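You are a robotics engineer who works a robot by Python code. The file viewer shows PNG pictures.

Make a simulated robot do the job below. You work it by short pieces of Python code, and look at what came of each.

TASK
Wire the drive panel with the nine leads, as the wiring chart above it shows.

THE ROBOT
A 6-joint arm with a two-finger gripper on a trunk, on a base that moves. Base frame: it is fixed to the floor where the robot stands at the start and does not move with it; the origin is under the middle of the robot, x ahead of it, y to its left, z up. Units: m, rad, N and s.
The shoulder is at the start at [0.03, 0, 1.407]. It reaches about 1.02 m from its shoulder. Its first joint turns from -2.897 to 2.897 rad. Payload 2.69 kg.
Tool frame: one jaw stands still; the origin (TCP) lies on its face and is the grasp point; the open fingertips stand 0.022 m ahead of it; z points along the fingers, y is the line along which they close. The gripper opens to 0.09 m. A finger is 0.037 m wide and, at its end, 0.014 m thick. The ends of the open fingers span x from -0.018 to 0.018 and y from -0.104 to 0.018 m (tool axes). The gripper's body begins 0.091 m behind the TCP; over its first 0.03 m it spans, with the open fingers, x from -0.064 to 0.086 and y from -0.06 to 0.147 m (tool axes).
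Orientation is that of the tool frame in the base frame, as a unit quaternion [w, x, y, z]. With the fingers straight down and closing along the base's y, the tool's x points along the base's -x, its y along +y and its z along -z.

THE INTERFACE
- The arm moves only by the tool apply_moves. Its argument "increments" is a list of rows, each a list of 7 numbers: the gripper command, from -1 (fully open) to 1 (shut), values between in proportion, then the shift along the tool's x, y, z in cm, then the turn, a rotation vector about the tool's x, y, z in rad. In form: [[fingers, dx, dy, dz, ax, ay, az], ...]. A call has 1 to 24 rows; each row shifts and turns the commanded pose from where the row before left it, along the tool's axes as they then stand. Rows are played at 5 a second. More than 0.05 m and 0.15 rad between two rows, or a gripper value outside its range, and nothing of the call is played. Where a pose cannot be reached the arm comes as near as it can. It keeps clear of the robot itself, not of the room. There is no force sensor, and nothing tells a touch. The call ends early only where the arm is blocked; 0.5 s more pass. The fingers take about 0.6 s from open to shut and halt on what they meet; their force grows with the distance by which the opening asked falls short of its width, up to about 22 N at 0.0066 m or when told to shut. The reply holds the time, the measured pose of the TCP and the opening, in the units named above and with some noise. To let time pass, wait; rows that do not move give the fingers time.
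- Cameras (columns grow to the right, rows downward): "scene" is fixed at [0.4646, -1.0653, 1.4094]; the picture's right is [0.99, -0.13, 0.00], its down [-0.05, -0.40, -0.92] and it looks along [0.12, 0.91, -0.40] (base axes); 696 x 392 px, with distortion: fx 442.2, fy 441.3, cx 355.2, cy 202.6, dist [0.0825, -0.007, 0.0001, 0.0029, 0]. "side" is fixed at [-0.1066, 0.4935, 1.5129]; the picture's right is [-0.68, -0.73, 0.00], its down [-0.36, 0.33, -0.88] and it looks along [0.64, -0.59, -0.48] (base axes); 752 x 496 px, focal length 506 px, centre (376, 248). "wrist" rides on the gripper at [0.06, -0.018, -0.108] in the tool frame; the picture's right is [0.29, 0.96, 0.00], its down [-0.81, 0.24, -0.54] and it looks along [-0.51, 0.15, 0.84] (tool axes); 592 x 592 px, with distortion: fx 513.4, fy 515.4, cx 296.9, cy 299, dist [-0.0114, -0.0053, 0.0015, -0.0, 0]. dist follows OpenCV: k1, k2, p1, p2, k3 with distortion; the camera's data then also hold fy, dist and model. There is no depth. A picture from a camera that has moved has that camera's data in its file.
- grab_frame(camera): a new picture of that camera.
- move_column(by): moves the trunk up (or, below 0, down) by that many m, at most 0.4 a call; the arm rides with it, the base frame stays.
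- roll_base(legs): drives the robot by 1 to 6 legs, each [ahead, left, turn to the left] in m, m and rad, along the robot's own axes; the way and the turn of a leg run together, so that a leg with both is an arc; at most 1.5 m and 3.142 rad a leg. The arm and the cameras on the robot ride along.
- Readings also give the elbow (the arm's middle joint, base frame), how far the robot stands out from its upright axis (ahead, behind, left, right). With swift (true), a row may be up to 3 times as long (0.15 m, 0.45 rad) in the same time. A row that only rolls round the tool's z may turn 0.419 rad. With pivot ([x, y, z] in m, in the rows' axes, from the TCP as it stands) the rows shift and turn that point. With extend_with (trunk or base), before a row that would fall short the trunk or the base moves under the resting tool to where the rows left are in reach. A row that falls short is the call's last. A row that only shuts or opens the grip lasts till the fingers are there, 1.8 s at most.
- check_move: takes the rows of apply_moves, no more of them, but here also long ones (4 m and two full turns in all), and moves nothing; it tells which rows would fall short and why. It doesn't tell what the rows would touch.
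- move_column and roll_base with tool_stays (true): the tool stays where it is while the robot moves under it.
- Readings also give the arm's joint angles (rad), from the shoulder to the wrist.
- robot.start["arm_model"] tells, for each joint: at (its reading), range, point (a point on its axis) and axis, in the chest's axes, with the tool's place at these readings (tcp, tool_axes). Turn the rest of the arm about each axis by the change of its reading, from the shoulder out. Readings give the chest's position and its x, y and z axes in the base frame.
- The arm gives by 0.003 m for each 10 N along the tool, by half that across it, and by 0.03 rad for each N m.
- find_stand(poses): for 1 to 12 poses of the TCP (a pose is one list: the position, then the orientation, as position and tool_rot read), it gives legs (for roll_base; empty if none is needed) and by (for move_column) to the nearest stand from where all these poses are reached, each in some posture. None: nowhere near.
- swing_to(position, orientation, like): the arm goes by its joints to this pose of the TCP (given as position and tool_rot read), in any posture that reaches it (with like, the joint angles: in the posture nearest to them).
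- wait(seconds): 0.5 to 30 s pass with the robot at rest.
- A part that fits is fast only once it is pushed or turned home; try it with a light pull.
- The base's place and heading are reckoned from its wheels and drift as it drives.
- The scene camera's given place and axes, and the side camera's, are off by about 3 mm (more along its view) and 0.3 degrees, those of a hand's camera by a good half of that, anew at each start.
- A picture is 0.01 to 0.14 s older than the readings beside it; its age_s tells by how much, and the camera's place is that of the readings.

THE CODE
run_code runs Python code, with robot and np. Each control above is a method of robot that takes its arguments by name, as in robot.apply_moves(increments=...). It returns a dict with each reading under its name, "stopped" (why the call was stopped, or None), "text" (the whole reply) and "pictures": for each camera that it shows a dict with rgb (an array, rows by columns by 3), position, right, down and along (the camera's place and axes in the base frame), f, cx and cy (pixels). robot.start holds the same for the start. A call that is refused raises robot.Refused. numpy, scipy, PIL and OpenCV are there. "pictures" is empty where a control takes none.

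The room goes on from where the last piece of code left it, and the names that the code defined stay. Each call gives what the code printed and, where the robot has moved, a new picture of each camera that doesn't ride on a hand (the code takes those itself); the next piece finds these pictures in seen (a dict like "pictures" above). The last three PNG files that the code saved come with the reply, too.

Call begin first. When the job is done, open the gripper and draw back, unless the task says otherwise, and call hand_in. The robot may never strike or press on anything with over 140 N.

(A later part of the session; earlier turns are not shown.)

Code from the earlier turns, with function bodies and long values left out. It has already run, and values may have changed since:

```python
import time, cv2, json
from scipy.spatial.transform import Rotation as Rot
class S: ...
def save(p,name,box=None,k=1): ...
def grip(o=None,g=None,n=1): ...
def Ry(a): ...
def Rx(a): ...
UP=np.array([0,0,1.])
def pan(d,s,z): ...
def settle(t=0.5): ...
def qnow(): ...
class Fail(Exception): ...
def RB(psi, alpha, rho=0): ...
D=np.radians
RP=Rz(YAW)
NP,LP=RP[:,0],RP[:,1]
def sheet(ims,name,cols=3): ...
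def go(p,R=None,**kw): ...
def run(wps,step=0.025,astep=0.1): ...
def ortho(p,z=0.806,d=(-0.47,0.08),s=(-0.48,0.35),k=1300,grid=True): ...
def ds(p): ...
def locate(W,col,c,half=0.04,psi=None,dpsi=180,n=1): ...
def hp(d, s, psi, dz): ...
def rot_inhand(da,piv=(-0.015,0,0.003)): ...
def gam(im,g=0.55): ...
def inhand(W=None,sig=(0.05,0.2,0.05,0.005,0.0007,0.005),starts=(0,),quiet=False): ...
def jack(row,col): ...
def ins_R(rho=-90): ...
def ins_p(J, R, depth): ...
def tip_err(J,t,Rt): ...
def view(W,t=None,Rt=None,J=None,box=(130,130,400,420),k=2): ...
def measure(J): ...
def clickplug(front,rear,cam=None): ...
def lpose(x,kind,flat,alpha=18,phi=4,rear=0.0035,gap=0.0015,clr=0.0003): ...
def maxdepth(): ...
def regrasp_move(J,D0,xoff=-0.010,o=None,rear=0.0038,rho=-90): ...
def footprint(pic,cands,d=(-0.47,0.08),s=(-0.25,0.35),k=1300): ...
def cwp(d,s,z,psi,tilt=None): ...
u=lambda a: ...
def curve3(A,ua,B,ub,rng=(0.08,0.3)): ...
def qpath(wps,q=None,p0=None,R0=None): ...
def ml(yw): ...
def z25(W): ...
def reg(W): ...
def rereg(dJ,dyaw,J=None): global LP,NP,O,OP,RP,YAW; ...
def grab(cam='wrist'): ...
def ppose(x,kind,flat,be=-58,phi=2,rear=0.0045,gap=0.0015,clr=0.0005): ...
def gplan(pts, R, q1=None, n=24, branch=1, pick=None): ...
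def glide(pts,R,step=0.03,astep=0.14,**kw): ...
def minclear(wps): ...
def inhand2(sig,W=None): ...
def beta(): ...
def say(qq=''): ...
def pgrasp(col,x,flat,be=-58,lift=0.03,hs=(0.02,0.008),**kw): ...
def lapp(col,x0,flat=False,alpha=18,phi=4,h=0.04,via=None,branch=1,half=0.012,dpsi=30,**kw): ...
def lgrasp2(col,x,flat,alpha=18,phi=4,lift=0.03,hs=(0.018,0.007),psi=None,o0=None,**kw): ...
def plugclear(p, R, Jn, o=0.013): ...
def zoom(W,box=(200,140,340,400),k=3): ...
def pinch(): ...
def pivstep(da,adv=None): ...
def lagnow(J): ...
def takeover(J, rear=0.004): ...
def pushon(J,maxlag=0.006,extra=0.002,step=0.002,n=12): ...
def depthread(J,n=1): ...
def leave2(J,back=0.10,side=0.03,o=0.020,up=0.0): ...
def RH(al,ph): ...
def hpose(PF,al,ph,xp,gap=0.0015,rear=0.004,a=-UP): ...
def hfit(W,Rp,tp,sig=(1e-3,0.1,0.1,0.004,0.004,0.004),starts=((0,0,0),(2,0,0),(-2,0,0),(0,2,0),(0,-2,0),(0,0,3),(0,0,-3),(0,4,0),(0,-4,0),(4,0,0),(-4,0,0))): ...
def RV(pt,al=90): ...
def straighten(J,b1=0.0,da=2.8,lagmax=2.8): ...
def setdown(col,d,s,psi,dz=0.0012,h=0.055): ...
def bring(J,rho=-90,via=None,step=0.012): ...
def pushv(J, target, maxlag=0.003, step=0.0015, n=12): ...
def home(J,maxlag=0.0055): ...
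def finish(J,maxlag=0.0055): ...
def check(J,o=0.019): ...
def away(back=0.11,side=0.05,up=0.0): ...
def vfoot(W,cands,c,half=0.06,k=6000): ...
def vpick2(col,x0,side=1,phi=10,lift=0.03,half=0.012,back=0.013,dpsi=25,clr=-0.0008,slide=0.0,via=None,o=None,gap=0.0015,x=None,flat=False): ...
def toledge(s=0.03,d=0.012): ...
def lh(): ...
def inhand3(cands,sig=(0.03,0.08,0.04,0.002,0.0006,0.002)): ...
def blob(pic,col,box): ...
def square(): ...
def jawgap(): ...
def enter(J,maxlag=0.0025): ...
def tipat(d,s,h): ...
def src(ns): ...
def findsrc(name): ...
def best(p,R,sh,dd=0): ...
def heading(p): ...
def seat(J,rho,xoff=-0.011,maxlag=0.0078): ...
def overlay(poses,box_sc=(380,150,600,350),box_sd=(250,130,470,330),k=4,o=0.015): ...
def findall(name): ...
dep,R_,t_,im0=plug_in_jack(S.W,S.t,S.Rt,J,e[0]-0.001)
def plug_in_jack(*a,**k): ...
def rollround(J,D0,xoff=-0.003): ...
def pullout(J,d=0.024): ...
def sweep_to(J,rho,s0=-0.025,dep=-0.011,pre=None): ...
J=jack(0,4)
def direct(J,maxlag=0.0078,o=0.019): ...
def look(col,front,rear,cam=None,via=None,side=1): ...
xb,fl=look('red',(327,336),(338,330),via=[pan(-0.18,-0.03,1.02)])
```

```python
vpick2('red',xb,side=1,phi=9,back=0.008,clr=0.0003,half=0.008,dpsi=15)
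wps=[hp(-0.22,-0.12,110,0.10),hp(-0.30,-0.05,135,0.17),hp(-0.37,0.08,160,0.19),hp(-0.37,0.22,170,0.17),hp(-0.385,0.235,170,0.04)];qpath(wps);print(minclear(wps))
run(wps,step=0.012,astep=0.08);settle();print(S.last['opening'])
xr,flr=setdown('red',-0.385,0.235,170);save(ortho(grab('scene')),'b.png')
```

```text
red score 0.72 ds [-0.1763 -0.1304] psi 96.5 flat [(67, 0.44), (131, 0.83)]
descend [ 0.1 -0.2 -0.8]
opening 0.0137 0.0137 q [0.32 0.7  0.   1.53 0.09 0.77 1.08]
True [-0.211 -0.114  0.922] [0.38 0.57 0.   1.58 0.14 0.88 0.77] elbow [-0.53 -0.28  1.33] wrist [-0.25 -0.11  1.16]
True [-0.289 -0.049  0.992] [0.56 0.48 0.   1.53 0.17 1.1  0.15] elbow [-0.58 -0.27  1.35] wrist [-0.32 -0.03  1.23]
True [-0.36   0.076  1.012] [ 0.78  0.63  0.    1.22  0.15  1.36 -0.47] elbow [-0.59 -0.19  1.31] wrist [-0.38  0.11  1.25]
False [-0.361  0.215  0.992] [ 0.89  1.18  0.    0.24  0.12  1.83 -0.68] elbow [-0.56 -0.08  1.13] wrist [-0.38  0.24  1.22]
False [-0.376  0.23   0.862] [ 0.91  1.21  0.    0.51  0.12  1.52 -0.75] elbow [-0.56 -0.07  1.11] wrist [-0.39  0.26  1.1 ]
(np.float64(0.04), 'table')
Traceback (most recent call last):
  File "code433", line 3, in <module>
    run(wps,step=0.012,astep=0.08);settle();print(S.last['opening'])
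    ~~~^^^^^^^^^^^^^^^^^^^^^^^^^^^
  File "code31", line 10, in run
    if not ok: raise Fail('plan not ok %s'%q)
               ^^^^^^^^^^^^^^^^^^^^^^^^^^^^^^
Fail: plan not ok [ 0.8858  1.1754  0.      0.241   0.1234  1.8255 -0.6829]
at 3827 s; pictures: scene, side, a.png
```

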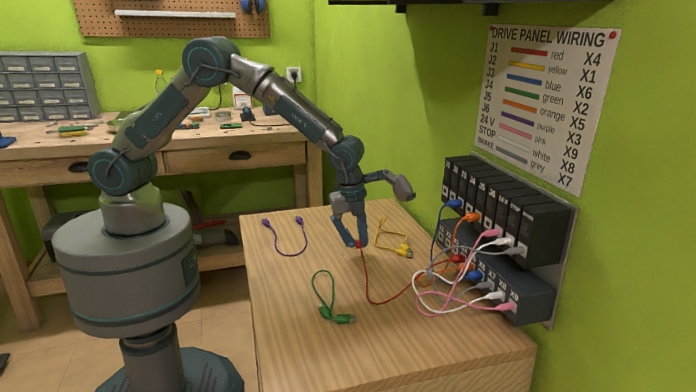

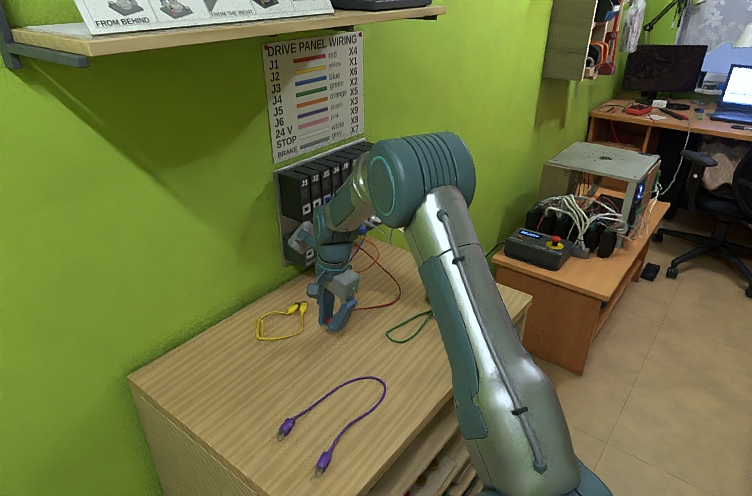

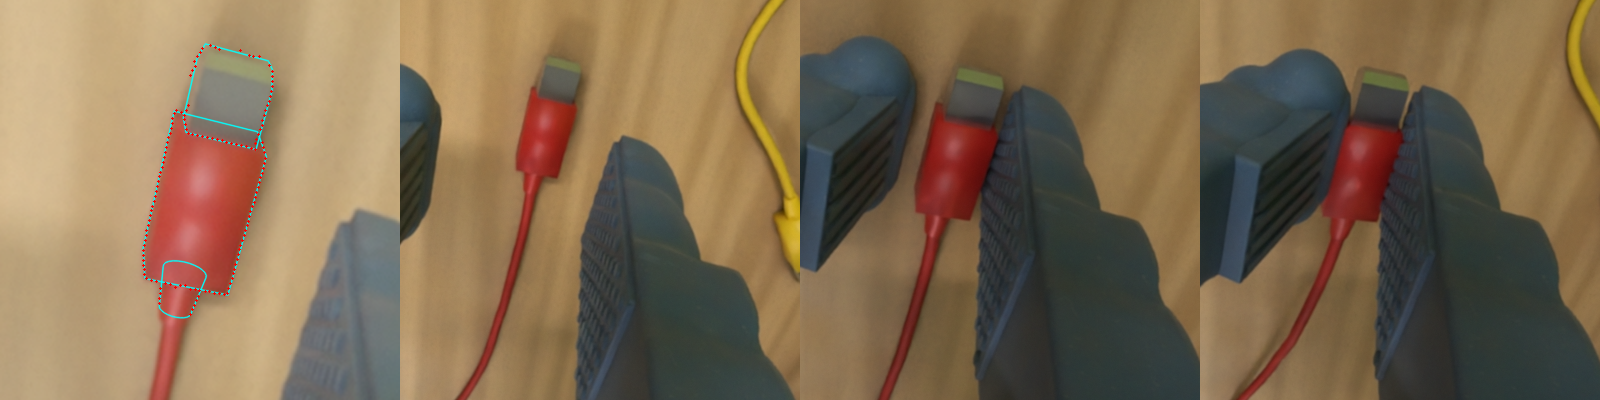

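```python
wps=[hp(-0.22,-0.12,105,0.10),hp(-0.30,-0.05,115,0.16),cwp(-0.36,0.08,0.99,120,10),cwp(-0.36,0.22,0.97,125,18),cwp(-0.37,0.235,0.88,125,10),hp(-0.385,0.205,125,0.03)];qpath(wps+[hp(-0.385,0.205,125,0.002),hp(-0.385,0.205,125,0.06)]);print(minclear(wps))
```

```text
True [-0.211 -0.114  0.922] [0.38 0.56 0.   1.59 0.12 0.87 0.86] elbow [-0.53 -0.29  1.33] wrist [-0.25 -0.11  1.16]
True [-0.29  -0.045  0.982] [0.56 0.46 0.   1.58 0.16 1.01 0.5 ] elbow [-0.59 -0.27  1.35] wrist [-0.33 -0.04  1.22]
True [-0.36  0.08  0.99] [0.8  0.49 0.   1.54 0.21 0.91 0.13] elbow [-0.62 -0.23  1.35] wrist [-0.42  0.06  1.22]
True [-0.36  0.22  0.97] [ 0.91  0.74  0.    1.17  0.22  0.92 -0.08] elbow [-0.6  -0.15  1.28] wrist [-0.43  0.17  1.19]
True [-0.37   0.235  0.88 ] [ 0.92  0.93  0.    1.04  0.2   1.   -0.07] elbow [-0.59 -0.11  1.22] wrist [-0.42  0.22  1.11]
True [-0.375  0.208  0.852] [ 0.91  1.    0.    0.96  0.17  1.17 -0.01] elbow [-0.58 -0.1   1.19] wrist [-0.41  0.22  1.09]
True [-0.375  0.208  0.824] [ 0.91  1.03  0.    0.98  0.18  1.13 -0.02] elbow [-0.58 -0.09  1.18] wrist [-0.41  0.22  1.06]
True [-0.375  0.208  0.882] [ 0.91  0.97  0.    0.94  0.17  1.23 -0.  ] elbow [-0.58 -0.1   1.2 ] wrist [-0.41  0.22  1.12]
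(np.float64(0.03), 'table')
at 3827 s; pictures: none, as the robot has not moved
```

```python
wps[-1]=hp(-0.385,0.22,125,0.03);run(wps,step=0.012,astep=0.08);settle();print(S.last['opening'])
xr,flr=setdown('red',-0.385,0.22,125)
grip(0.06);glide([pan(-0.38,0.1,0.98),pan(-0.33,-0.33,0.94)],RB(D(105),D(88),0));settle();W=grab();sheet([ortho(grab('scene')),W['rgb']],'a.png')
```

```text
0.0137
red score 0.89 ds [-0.3952  0.2378] psi -177.0 flat [(77, 0.59), (109, 0.81)]
at 3855 s; pictures: scene, side
```

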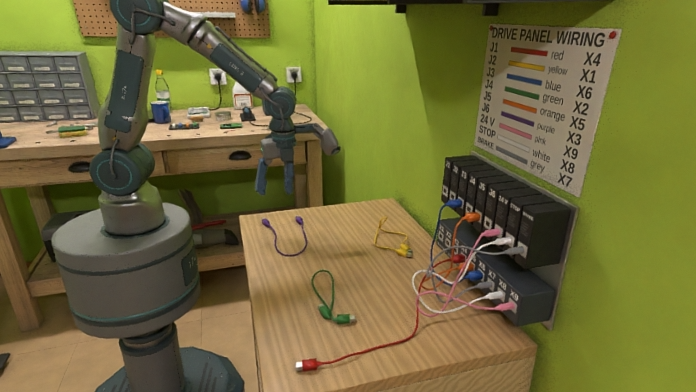

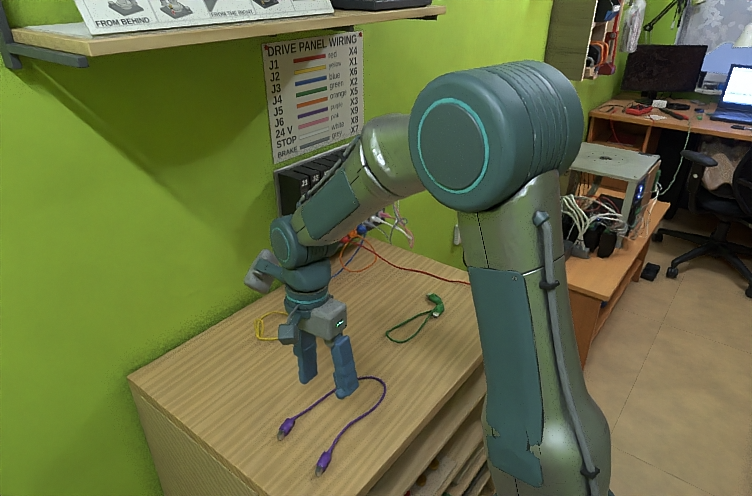

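```python
sd=grab('side');xp=clickplug((284,431),(291,422),sd)
xp,fl,im=locate(W,'purple',xp[:2]-0.013*u(xp[2]),0.012,xp[2],30)[0]
vpick2('purple',xp,side=1,phi=8,back=0.008,clr=0.0003,half=0.008,dpsi=15)
wps=[hp(-0.235,-0.32,75,0.04),hp(-0.20,-0.20,45,0.05),hp(-0.165,-0.08,42,0.04),hp(-0.12,-0.045,45,0.025)];qpath(wps);print(minclear(wps))
```

```text
[-0.295 -0.372] 113.0
purple score 1.28 ds [-0.2938 -0.3757] psi 113.5 up [(106, 0.85), (70, 0.54)]
purple score 1.27 ds [-0.2948 -0.3749] psi 113.3 up [(110, 0.74), (67, 0.44)]
descend [-0.9  0.2  0.8]
opening 0.012 0.012 q [-0.04  0.36  0.    2.15  0.12  0.5   1.12]
True [-0.23  -0.309  0.863] [ 0.02  0.47  0.    1.94 -0.06  0.59  1.86] elbow [-0.53 -0.38  1.35] wrist [-0.26 -0.32  1.1 ]
True [-0.202 -0.188  0.873] [ 0.19  0.58  0.    1.7  -0.11  0.74  2.25] elbow [-0.51 -0.33  1.32] wrist [-0.22 -0.22  1.11]
True [-0.167 -0.068  0.863] [ 0.35  0.78  0.    1.37 -0.08  0.88  2.12] elbow [-0.48 -0.26  1.27] wrist [-0.18 -0.1   1.1 ]
True [-0.122 -0.033  0.848] [ 0.36  0.94  0.    1.08 -0.07  0.99  2.04] elbow [-0.45 -0.24  1.21] wrist [-0.14 -0.06  1.08]
(np.float64(0.026), 'table')
at 3872 s; pictures: scene, side, a.png
```

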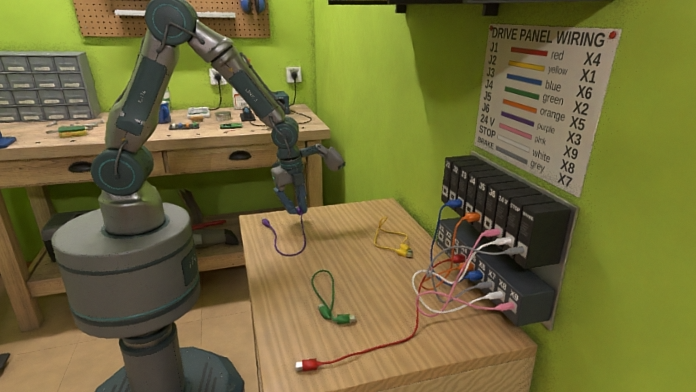

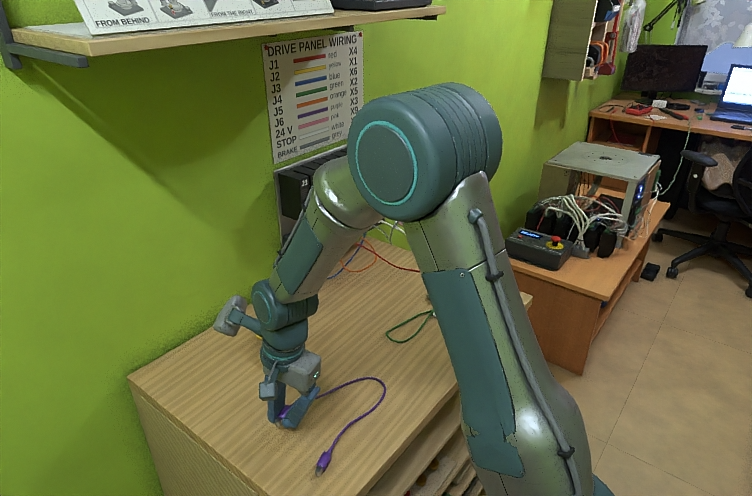

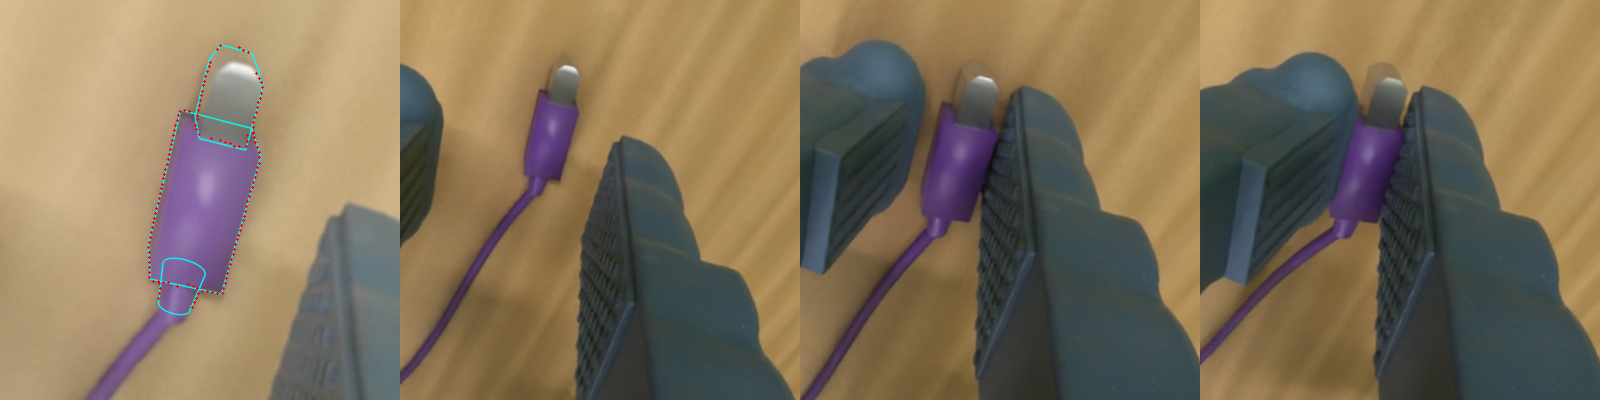

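```python
run(wps,step=0.012,astep=0.08);settle();print(S.last['opening'])
x,fl=setdown('purple',-0.105,-0.035,45,dz=0.0005)
fpim=footprint(grab('scene'),[lpose(x,'rect',fl,17,4)],d=(-0.45,0.02),s=(-0.45,0.25))
sheet([fpim,S.W['rgb']],'a.png',cols=2)
```

```text
0.012
purple score 1.09 ds [-0.1031 -0.0337] psi -8.0 up [(118, 0.79), (70, 0.45)]
at 3889 s; pictures: scene, side, a.png
```

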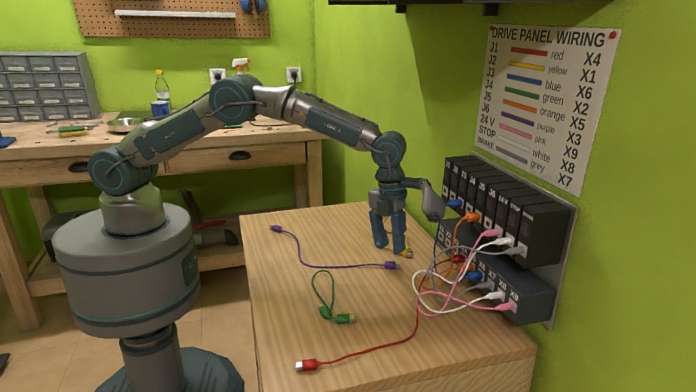

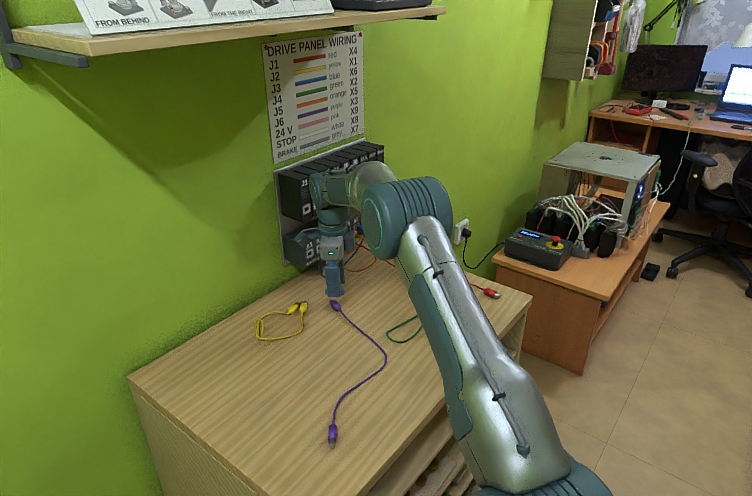

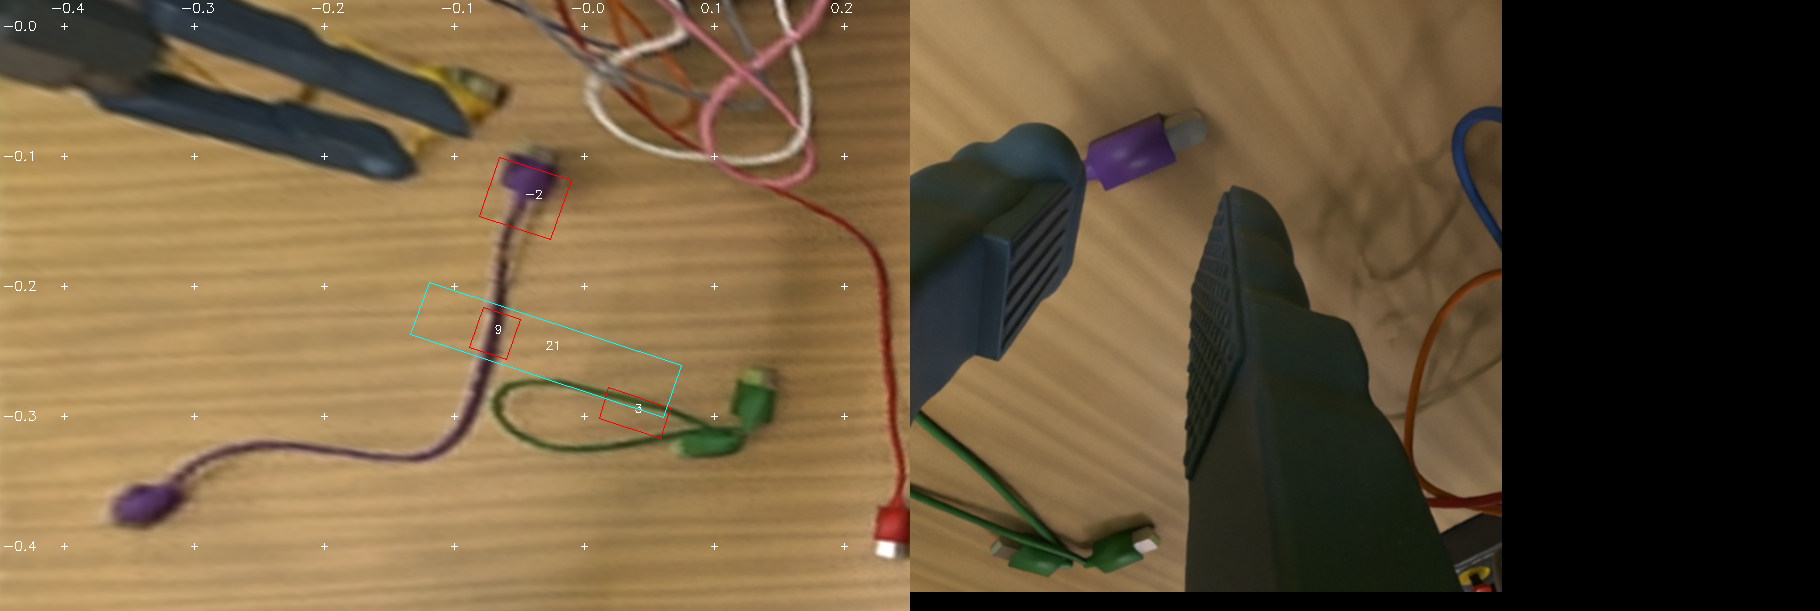

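```python
x,fl=lapp('purple',np.r_[x[:2],D(0)],False,alpha=18,phi=4,via=[pan(-0.22,-0.05,1.0)])
lgrasp2('purple',x,False,18,4,lift=0.03,hs=(0.018,0.007),rear=0.0035,psi=D(0),gap=0.001);square();
```

```text
purple score 1.04 ds [-0.1034 -0.0335] psi -7.8 up [(111, 0.93), (51, 0.41)]
clearances [11. 23.  6.  7.]
 h 0.018 (138, 0.97) moved 0.8 psi -7.7
 h 0.007 (137, 0.93) moved 0.3 psi -7.8
 refit (137, 0.93) need [ 1.5 -0.2 -5.7] psi -7.8
 refit (135, 0.88) need [-1.  -0.4  0.8] psi -7.6
expected [-8.6 -6.1 24.4] alpha 18.5
opening 0.012 0.012 q [0.53 0.83 0.   1.87 2.51 0.87 0.2 ]
in hand (61, 0.95) [-9.7 -6.5 24.5] alpha 17.5 side -1.3 roll 1.5 open 0.012
maxdepth 7.1
in hand (62, 0.94) [-9.8 -6.4 24.6] alpha 17.3 side -1.0 roll 0.7 open 0.012
at 3908 s; pictures: scene, side, a.png
```

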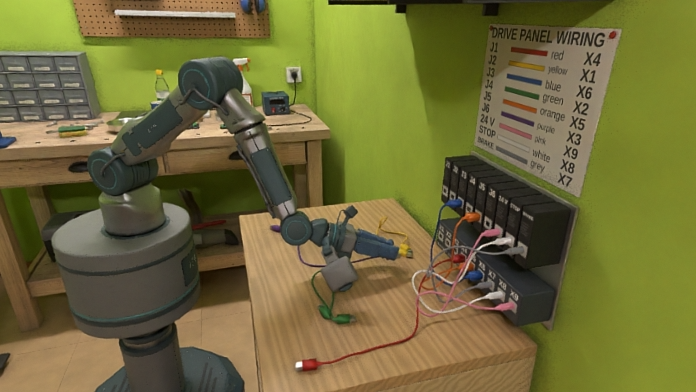

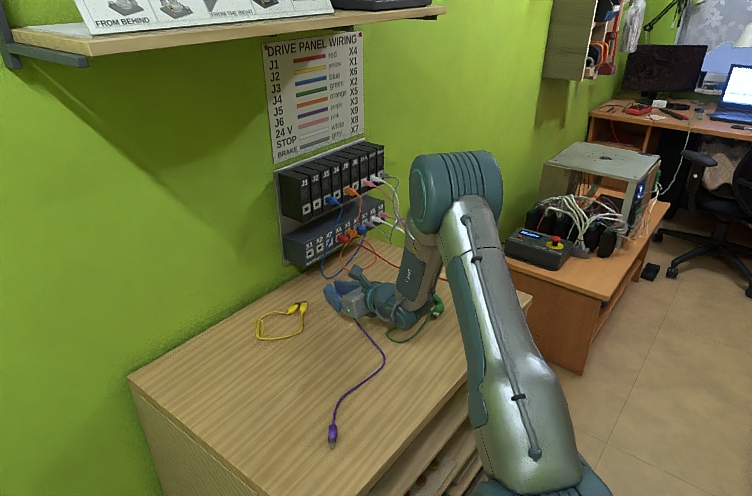

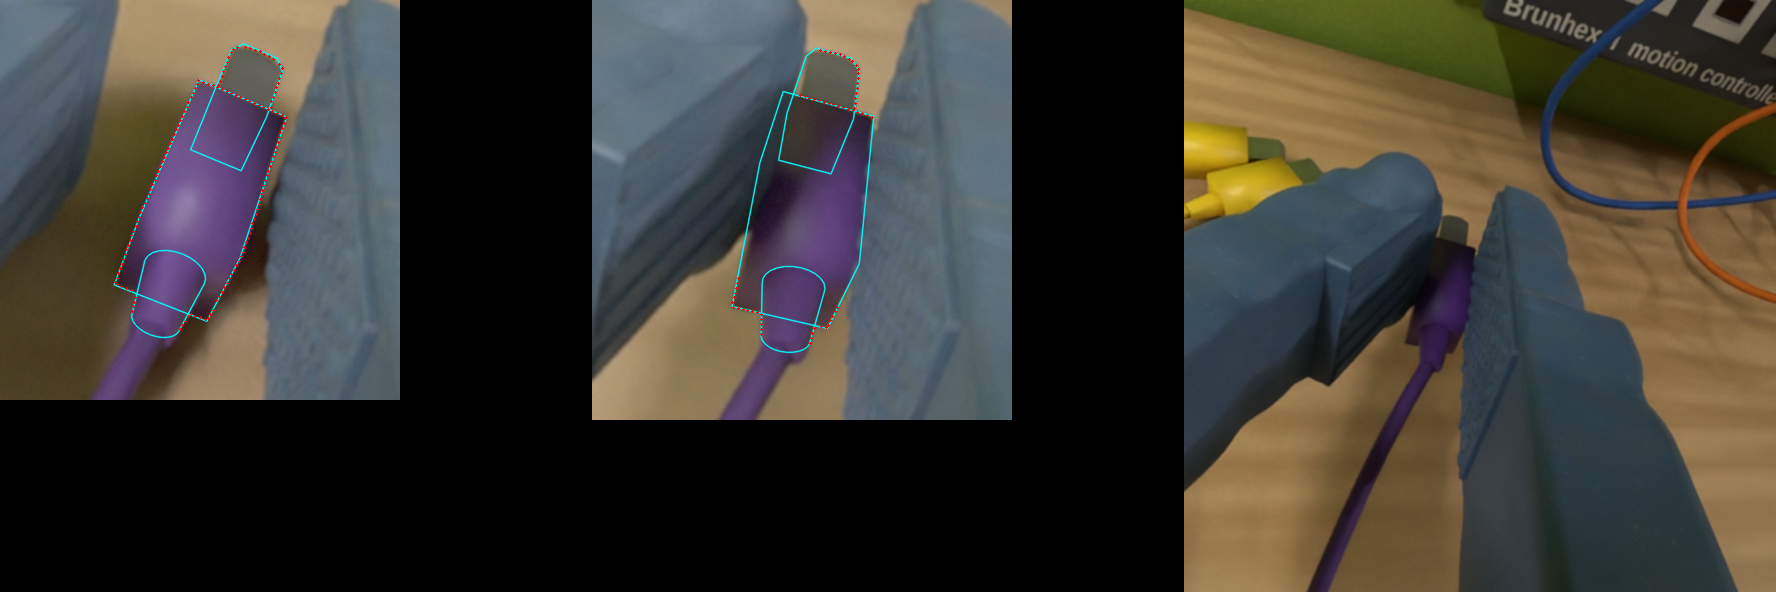

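```python
J=jack(0,3);R=ins_R(-90)
wps=[(pan(-0.13,-0.03,0.90),RB(D(12),D(15),D(-10))),(ins_p(J,R,-0.07)+LP*0.05+UP*0.025,R@Ry(D(6))),(ins_p(J,R,-0.045)+LP*0.03+UP*0.003,R)];qpath(wps);run(wps,step=0.012,astep=0.07);settle()
e=measure(J);sd=grab('side');sc=grab('scene')
sheet([cv2.resize(S.W['rgb'],None,fx=1.3,fy=1.3),cv2.resize(sd['rgb'][170:300,270:400],None,fx=6,fy=6,interpolation=cv2.INTER_CUBIC)],'a.png')
```

```text
True [-0.13 -0.03  0.9 ] [0.61 0.8  0.   1.81 2.18 0.96 0.27] elbow [-0.52 -0.19  1.26] wrist [-0.36 -0.03  0.96]
True [-0.104  0.005  0.926] [ 0.57  0.89  0.    1.75  2.55  1.17 -1.31] elbow [-0.49 -0.19  1.23] wrist [-0.34 -0.04  0.92]
True [-0.079  0.025  0.904] [ 0.52  0.97  0.    1.66  2.7   1.12 -1.36] elbow [-0.47 -0.19  1.2 ] wrist [-0.31 -0.05  0.9 ]
tip (in,left,up) mm [-47.04  30.25  -0.15] axis yaw -0.1 pitch -0.2 n 113 read [-47.4  30.1   0.1]
at 3916 s; pictures: scene, side, a.png
```

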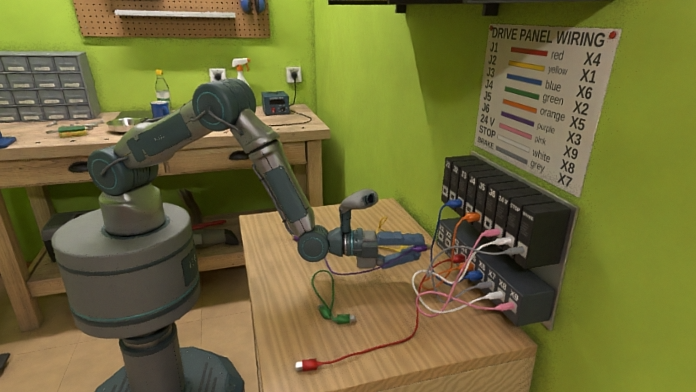

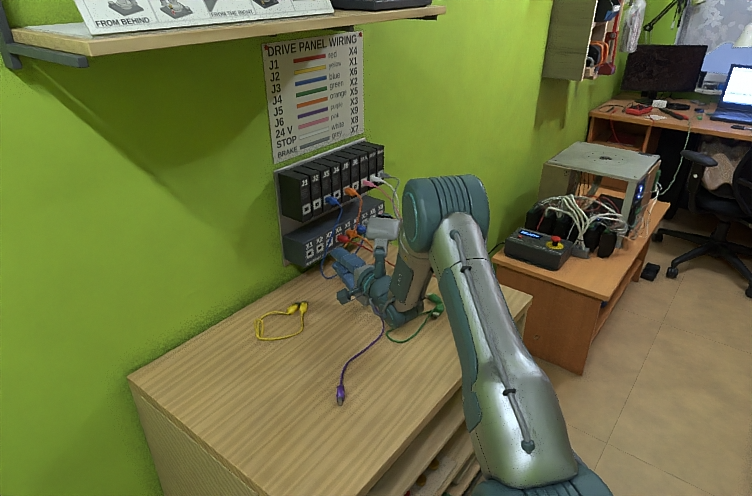

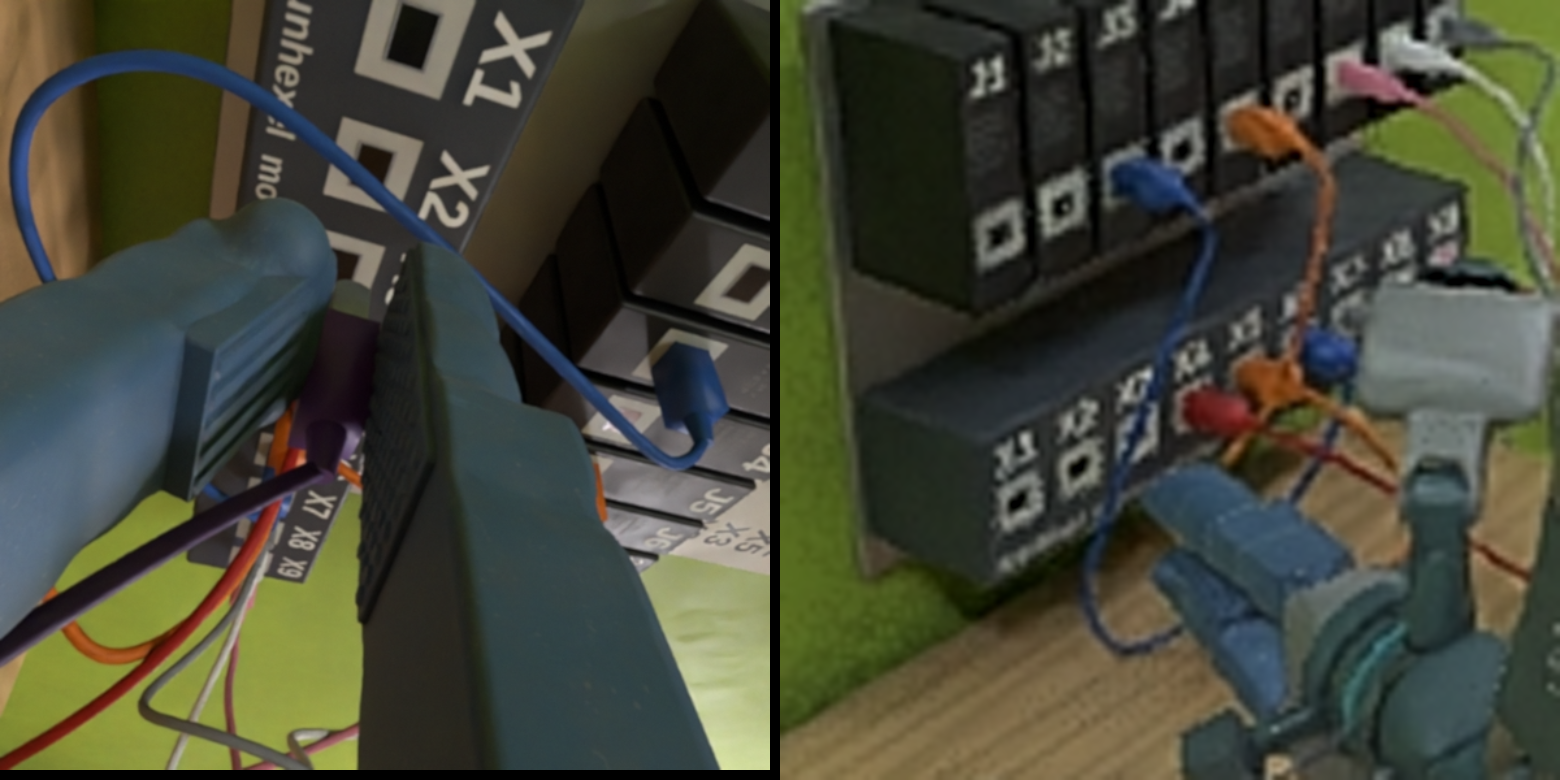

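```python
ua=np.array([(690,462),(600,400),(500,305),(420,232),(350,168),(280,112),(200,68),(120,62),(50,88),(20,170),(45,270)])/1.3
ub=(np.array([(1210,225),(1195,290),(1160,365),(1130,440),(1110,500),(1092,560),(1092,610),(1105,642),(1130,652),(1175,635)])-[780,0])/6+[270,170]-0.42
Wt=dict(S.W);X=curve3(Wt,ua,sd,ub,rng=(0.08,0.26))
ub2=[(446,205),(439,212),(435,230),(432,250),(431,268),(432,277),(440,282),(451,284)];print();X2=curve3(Wt,ua,sc,ub2,rng=(0.08,0.26))
```

```text
[530.7692 355.3846] [-0.0463  0.0721  1.0072] 0.6
[461.5385 307.6923] [-0.0391  0.0637  0.9738] 0.0
[384.6154 234.6154] [-0.0289  0.0485  0.9368] 0.1
[323.0769 178.4615] [-0.0252  0.0358  0.9097] 0.1
[269.2308 129.2308] [-0.0241  0.0248  0.8886] 0.1
[215.3846  86.1538] [-0.0225  0.0173  0.8703] 0.2
[153.8462  52.3077] [-0.0251  0.0116  0.8526] 0.0
[92.3077 47.6923] [-0.0223  0.0171  0.8351] 0.0
[38.4615 67.6923] [0.0041 0.0448 0.8079] 0.0
[ 15.3846 130.7692] [-0.0251  0.0505  0.8116] 0.1
[ 34.6154 207.6923] [-0.0568  0.0496  0.8299] 6.1

[530.7692 355.3846] [-0.0419  0.0771  1.0118] 0.1
[461.5385 307.6923] [-0.0453  0.0575  0.9692] 0.1
[384.6154 234.6154] [-0.0396  0.0398  0.9325] 0.2
[323.0769 178.4615] [-0.0352  0.0288  0.9078] 0.2
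[269.2308 129.2308] [-0.0315  0.0203  0.8883] 0.1
[215.3846  86.1538] [-0.0291  0.0137  0.8709] 0.5
[153.8462  52.3077] [-0.0275  0.0103  0.8531] 0.2
[92.3077 47.6923] [-0.0287  0.0136  0.8372] 0.2
[38.4615 67.6923] [-0.0323  0.0218  0.8239] 0.3
[ 15.3846 130.7692] [-0.0393  0.0391  0.8188] 0.1
[ 34.6154 207.6923] [-0.0241  0.0834  0.8141] 0.1
at 3916 s; pictures: none, as the robot has not moved
```

```python
bring(J,-90,via=lambda R:[(ins_p(J,R,-0.03)+LP*0.005,R)])
e=enter(J)
if e[0]<0.005: raise Fail('not entered')
regrasp_move(J,e[0]-0.001,xoff=-0.001,rho=-90,o=0.0175);dep,R_,t_,im0=plug_in_jack(S.W,S.t,S.Rt,J,e[0]-0.001)
sheet([gam(im0,0.7),gam(S.W['rgb'],0.7)],'a.png')
```

```text
in hand (51, 0.76) [-9.2 -6.4 24.9] alpha 23.0 side -0.8 roll 1.4 open 0.012
maxdepth 4.9 q [ 0.54  1.02  0.    1.52  2.67  1.04 -1.32]
tip (in,left,up) mm [-21.67   1.11  -2.24] axis yaw 5.5 pitch -0.1 n 95 read [-22.6   0.3  -2. ]
tip (in,left,up) mm [-6.26  0.07 -0.22] axis yaw 5.5 pitch -0.1 n 74 read [-7.7 -1.   0.6]
tip (in,left,up) mm [-2.27 -0.04 -0.04] axis yaw 5.5 pitch -0.1 n 68 read [-2.9 -0.2  0.1]
tip (in,left,up) mm [-2.26 -0.04 -0.02] axis yaw 5.5 pitch -0.1 n 68 read [-2.9 -0.2  0.1]
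-1.1(-0.2 0.1) lag 2.4 | 0.0(-0.4 -0.8) lag 2.9 open 0.012
target 6.5 jaw gap 7.4
Traceback (most recent call last):
  File "code441", line 3, in <module>
    if e[0]<0.005: raise Fail('not entered')
                   ^^^^^^^^^^^^^^^^^^^^^^^^^
Fail: not entered
at 3924 s; pictures: scene, side, a.png
```

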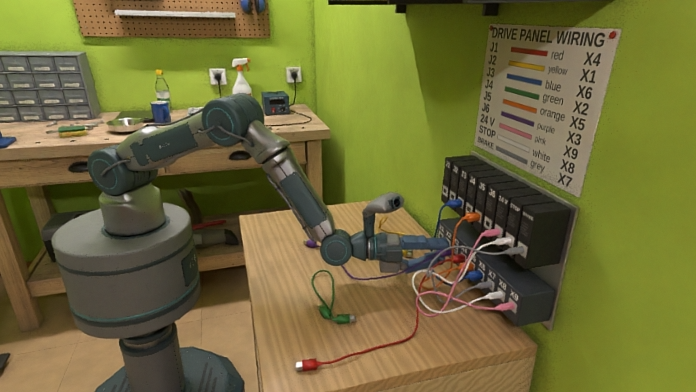

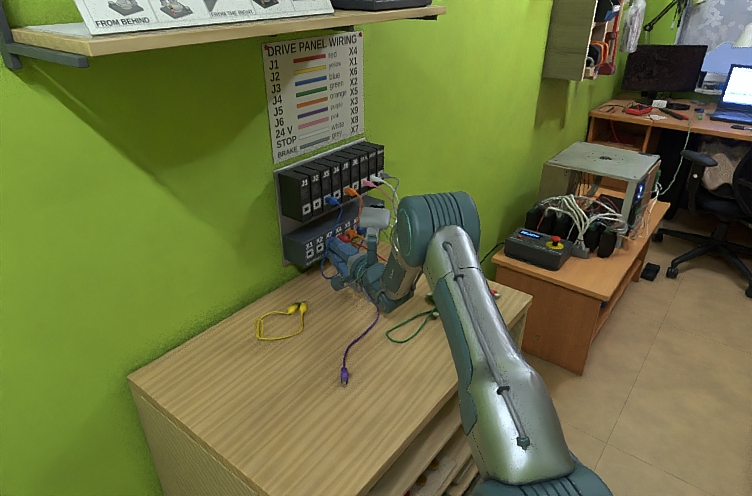

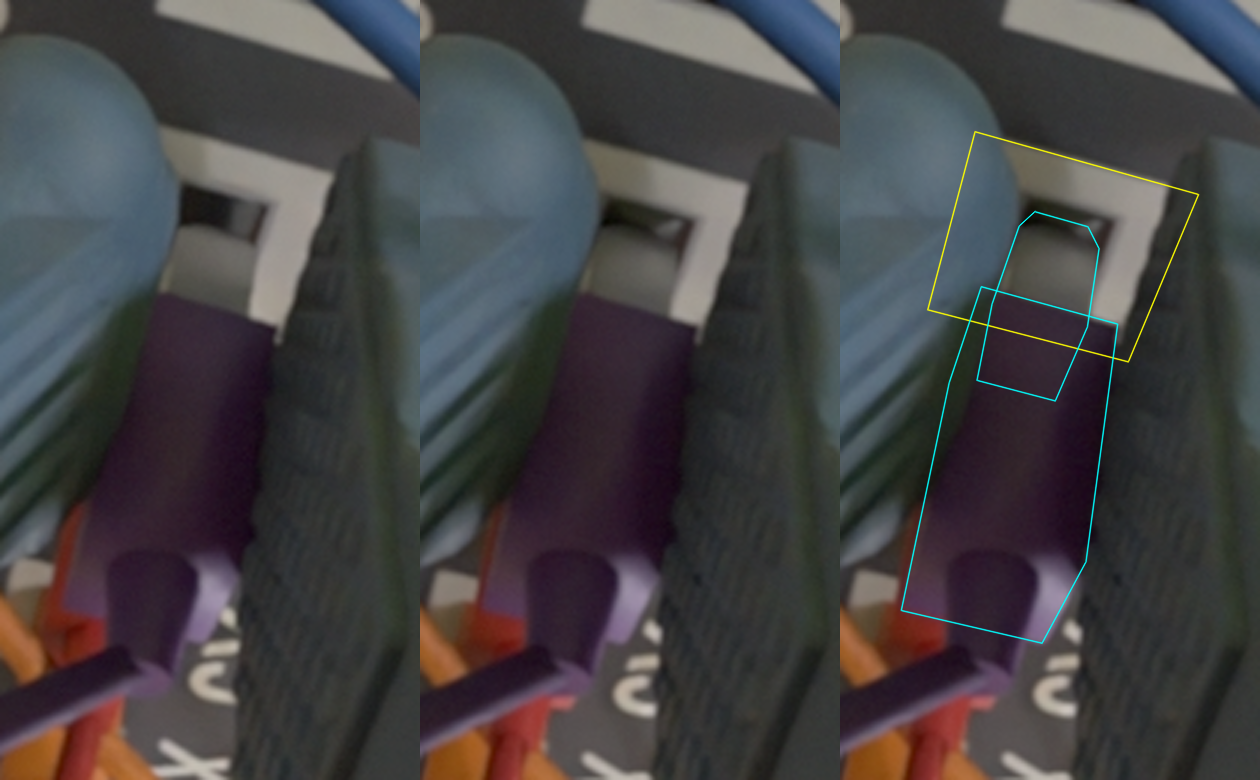

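```python
go(S.cp-NP*0.008,step=0.003);settle()
S.Rh=Ry(D(17.3-beta()))@S.Rh;S.th=np.array([-0.0098,-0.0064,0.0246])
im=inhand(sig=(0.01,0.012,0.01,0.0005,0.0004,0.0005));e=measure(J);sheet([gam(im,0.8),view(S.W,S.t,S.Rt,J,box=(200,140,340,400),k=3),zoom(S.W)],'a.png')
```

```text
in hand (48, 0.76) [-9.5 -6.4 24.1] alpha 17.9 side -0.9 roll 2.1 open 0.0118
tip (in,left,up) mm [-8.84 -0.94 -1.01] axis yaw 0.4 pitch -0.2 n 72 read [-9.7 -1.6 -0.5]
at 3926 s; pictures: scene, side, a.png
```

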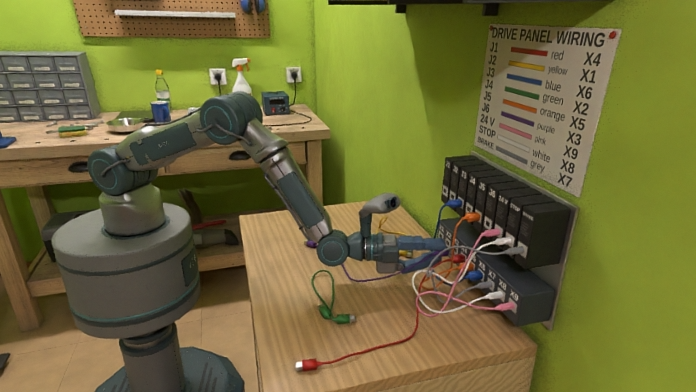

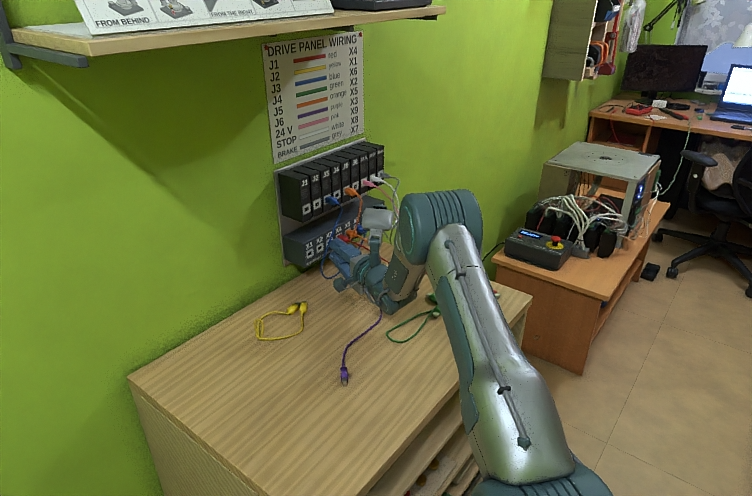

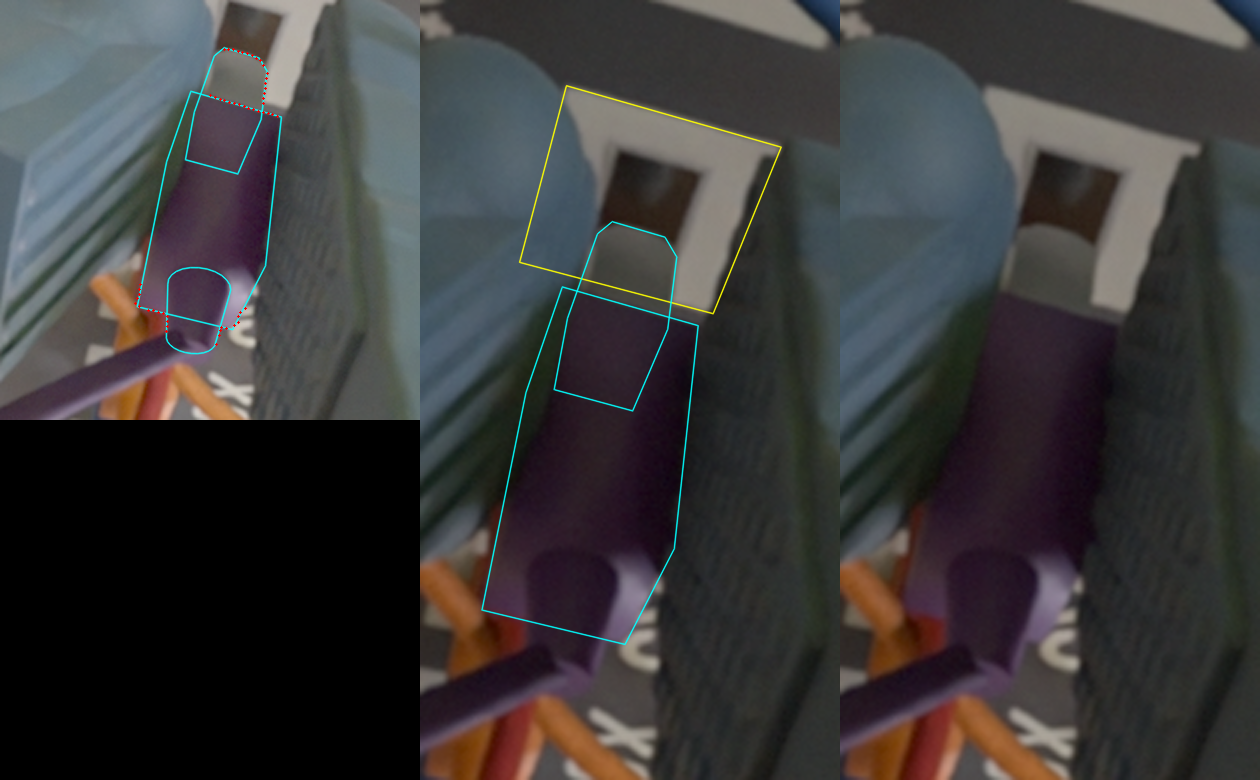

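```python
def bring(J,rho=-90,via=None,step=0.012):
    R=ins_R(rho);wps=via(R)+[(ins_p(J,R,-0.02),R)];run(wps,step=step,astep=0.07);settle()
    if S.last['opening']<0.008: raise Fail('lost')
    im=inhand(sig=(0.012,0.012,0.012,0.0005,0.0004,0.0004));print('maxdepth %.1f'%(maxdepth()*1000),'q',qnow().round(2));e=measure(J)
    sheet([gam(im,0.8),gam(S.W['rgb'],0.8),view(S.W,S.t,S.Rt,J)],'a.png')
e=enter(J,maxlag=0.003)
if e[0]<0.005: raise Fail('not entered')
regrasp_move(J,e[0]-0.001,xoff=-0.001,rho=-90,o=0.0175);dep,R_,t_,im0=plug_in_jack(S.W,S.t,S.Rt,J,e[0]-0.001)
sheet([gam(im0,0.7),gam(S.W['rgb'],0.7)],'a.png')
```

```text
tip (in,left,up) mm [-6.46 -0.43  0.09] axis yaw 0.4 pitch -0.2 n 70 read [-6.4 -1.3  0.4]
tip (in,left,up) mm [-2.35 -0.58  0.29] axis yaw 0.4 pitch -0.1 n 70 read [-3.5 -1.   0.2]
tip (in,left,up) mm [-2.33 -0.57  0.32] axis yaw 0.4 pitch -0.1 n 71 read [-3.4 -1.1  0.2]
tip (in,left,up) mm [-2.89  0.84 -0.61] axis yaw 0.4 pitch -0.2 n 72 read [-4.1 -1.  -0. ]
tip (in,left,up) mm [-2.9   0.85 -0.63] axis yaw 0.4 pitch -0.2 n 73 read [-4.1 -1.  -0. ]
tip (in,left,up) mm [-2.01 -0.32  1.4 ] axis yaw 0.4 pitch -0.1 n 79 read [-1.5 -0.5  2. ]
-0.9(-0.4 1.5) lag 2.8 | 1.5(-0.8 0.9) lag 2.3 | 2.1(-0.7 0.1) lag 3.1 open 0.0119
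target 5.8 jaw gap 4.6
Traceback (most recent call last):
  File "code443", line 7, in <module>
    if e[0]<0.005: raise Fail('not entered')
                   ^^^^^^^^^^^^^^^^^^^^^^^^^
Fail: not entered
at 3935 s; pictures: scene, side, a.png
```

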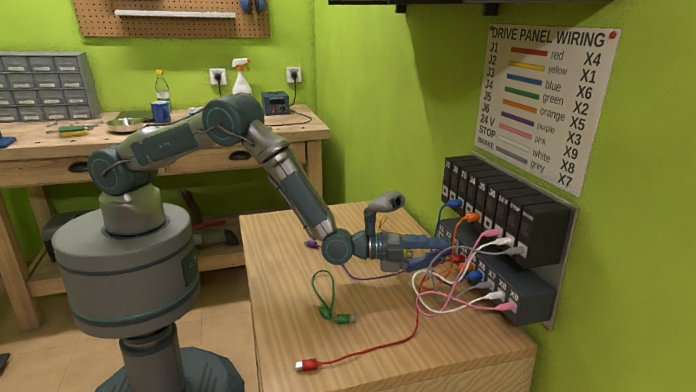

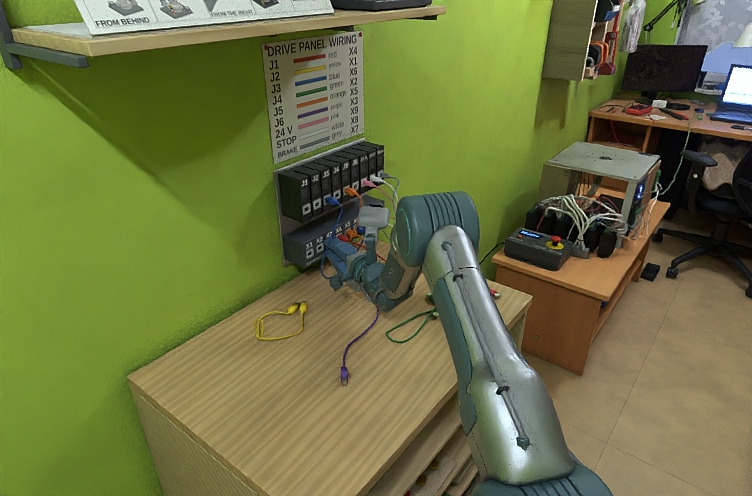

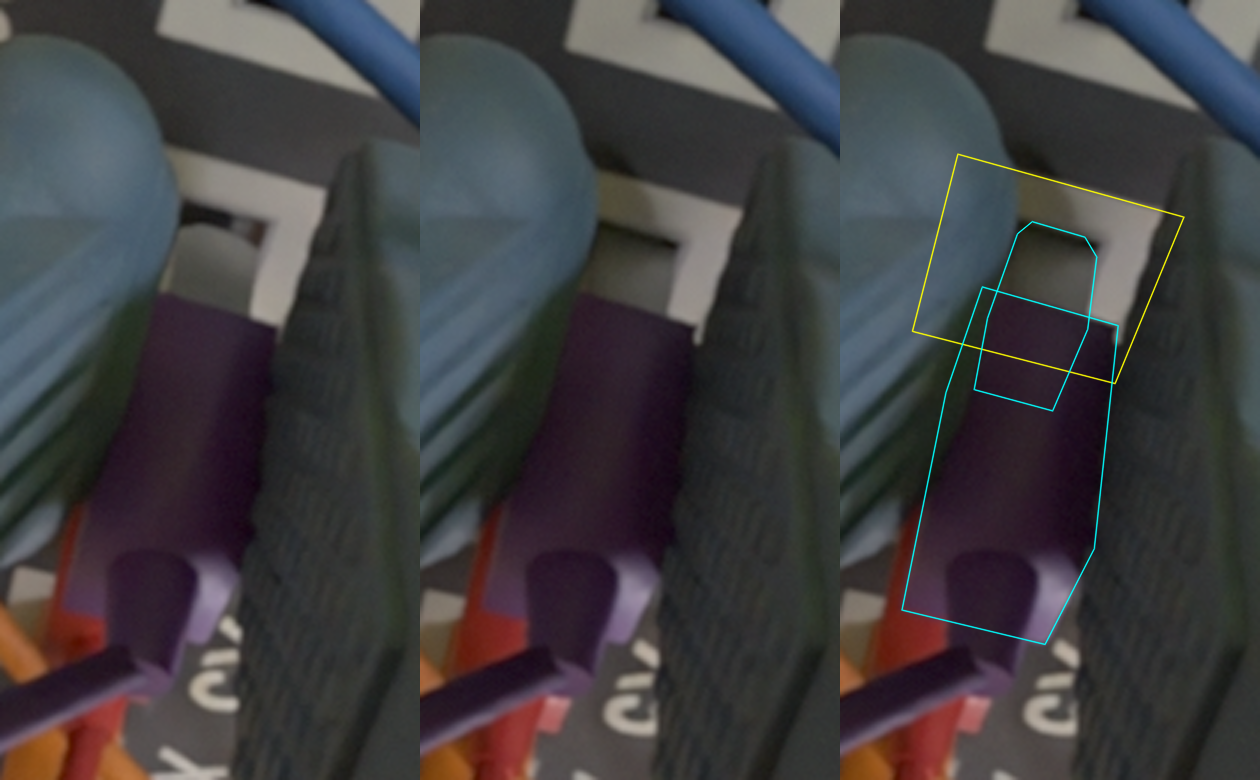

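```python
e=pushv(J,0.0058,maxlag=0.0052,n=8);print('jaw gap %.1f'%(jawgap()*1000))
if e[0]<0.005: raise Fail('not entered')
regrasp_move(J,e[0]-0.001,xoff=-0.001,rho=-90,o=0.0175);dep,R_,t_,im0=plug_in_jack(S.W,S.t,S.Rt,J,e[0]-0.001)
sheet([gam(im0,0.7),gam(S.W['rgb'],0.7)],'a.png')
```

```text
tip (in,left,up) mm [ 2.13 -0.7   0.17] axis yaw 0.4 pitch -0.3 n 66 read [ 1.6 -1.5  0.6]
3.1(-0.6 0.1) lag 3.4 | 3.6(-0.3 0.1) lag 4.7 | 4.1(-0.3 0.0) lag 5.8 open 0.012
jaw gap 2.6
Traceback (most recent call last):
  File "code444", line 2, in <module>
    if e[0]<0.005: raise Fail('not entered')
                   ^^^^^^^^^^^^^^^^^^^^^^^^^
Fail: not entered
at 3938 s; pictures: scene, side
```

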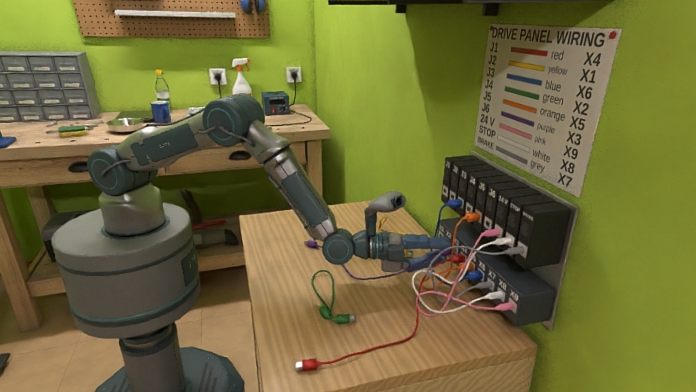

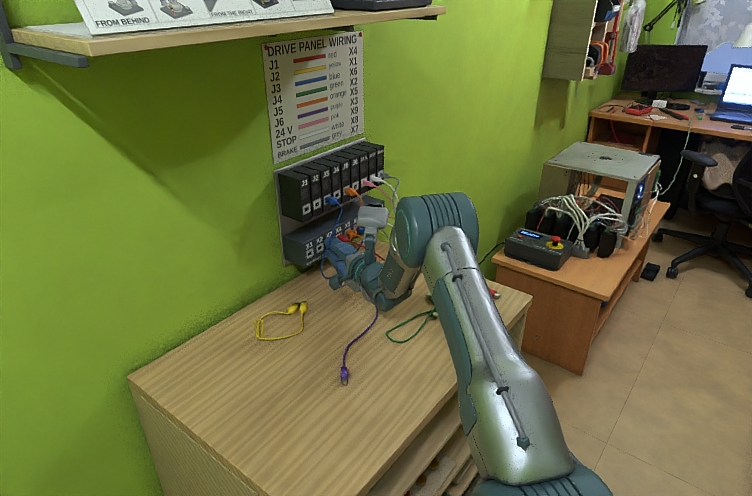

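```python
e=measure(J);print('cmd',(tip_err(J,S.cp,S.cR)*1000).round(1),'rot err deg',np.degrees(Rot.from_matrix(RP.T@S.Rt@S.Rh@Rx(D(90)).T).as_rotvec()).round(1),np.degrees(Rot.from_matrix(RP.T@S.Rt@S.Rh@Rx(D(-90)).T).as_rotvec()).round(1), 'tool',np.degrees(Rot.from_matrix(RP.T@S.Rt@RB(0,D(17.5),D(-90)).T).as_rotvec()).round(1))
sheet([view(S.W,S.t,S.Rt,J,box=(200,140,340,400),k=3),zoom(S.W),gam(S.W['rgb'],0.7)],'a.png')
```

```text
tip (in,left,up) mm [ 4.19 -0.35  0.03] axis yaw 0.4 pitch -0.3 n 72 read [ 2.9 -1.4  0.2]
cmd [9.1 0.3 4. ] rot err deg [-178.3   -0.7    0.5] [1.7 0.3 0.4] tool [-0.3 -0.6  0.1]
at 3939 s; pictures: scene, side, a.png
```

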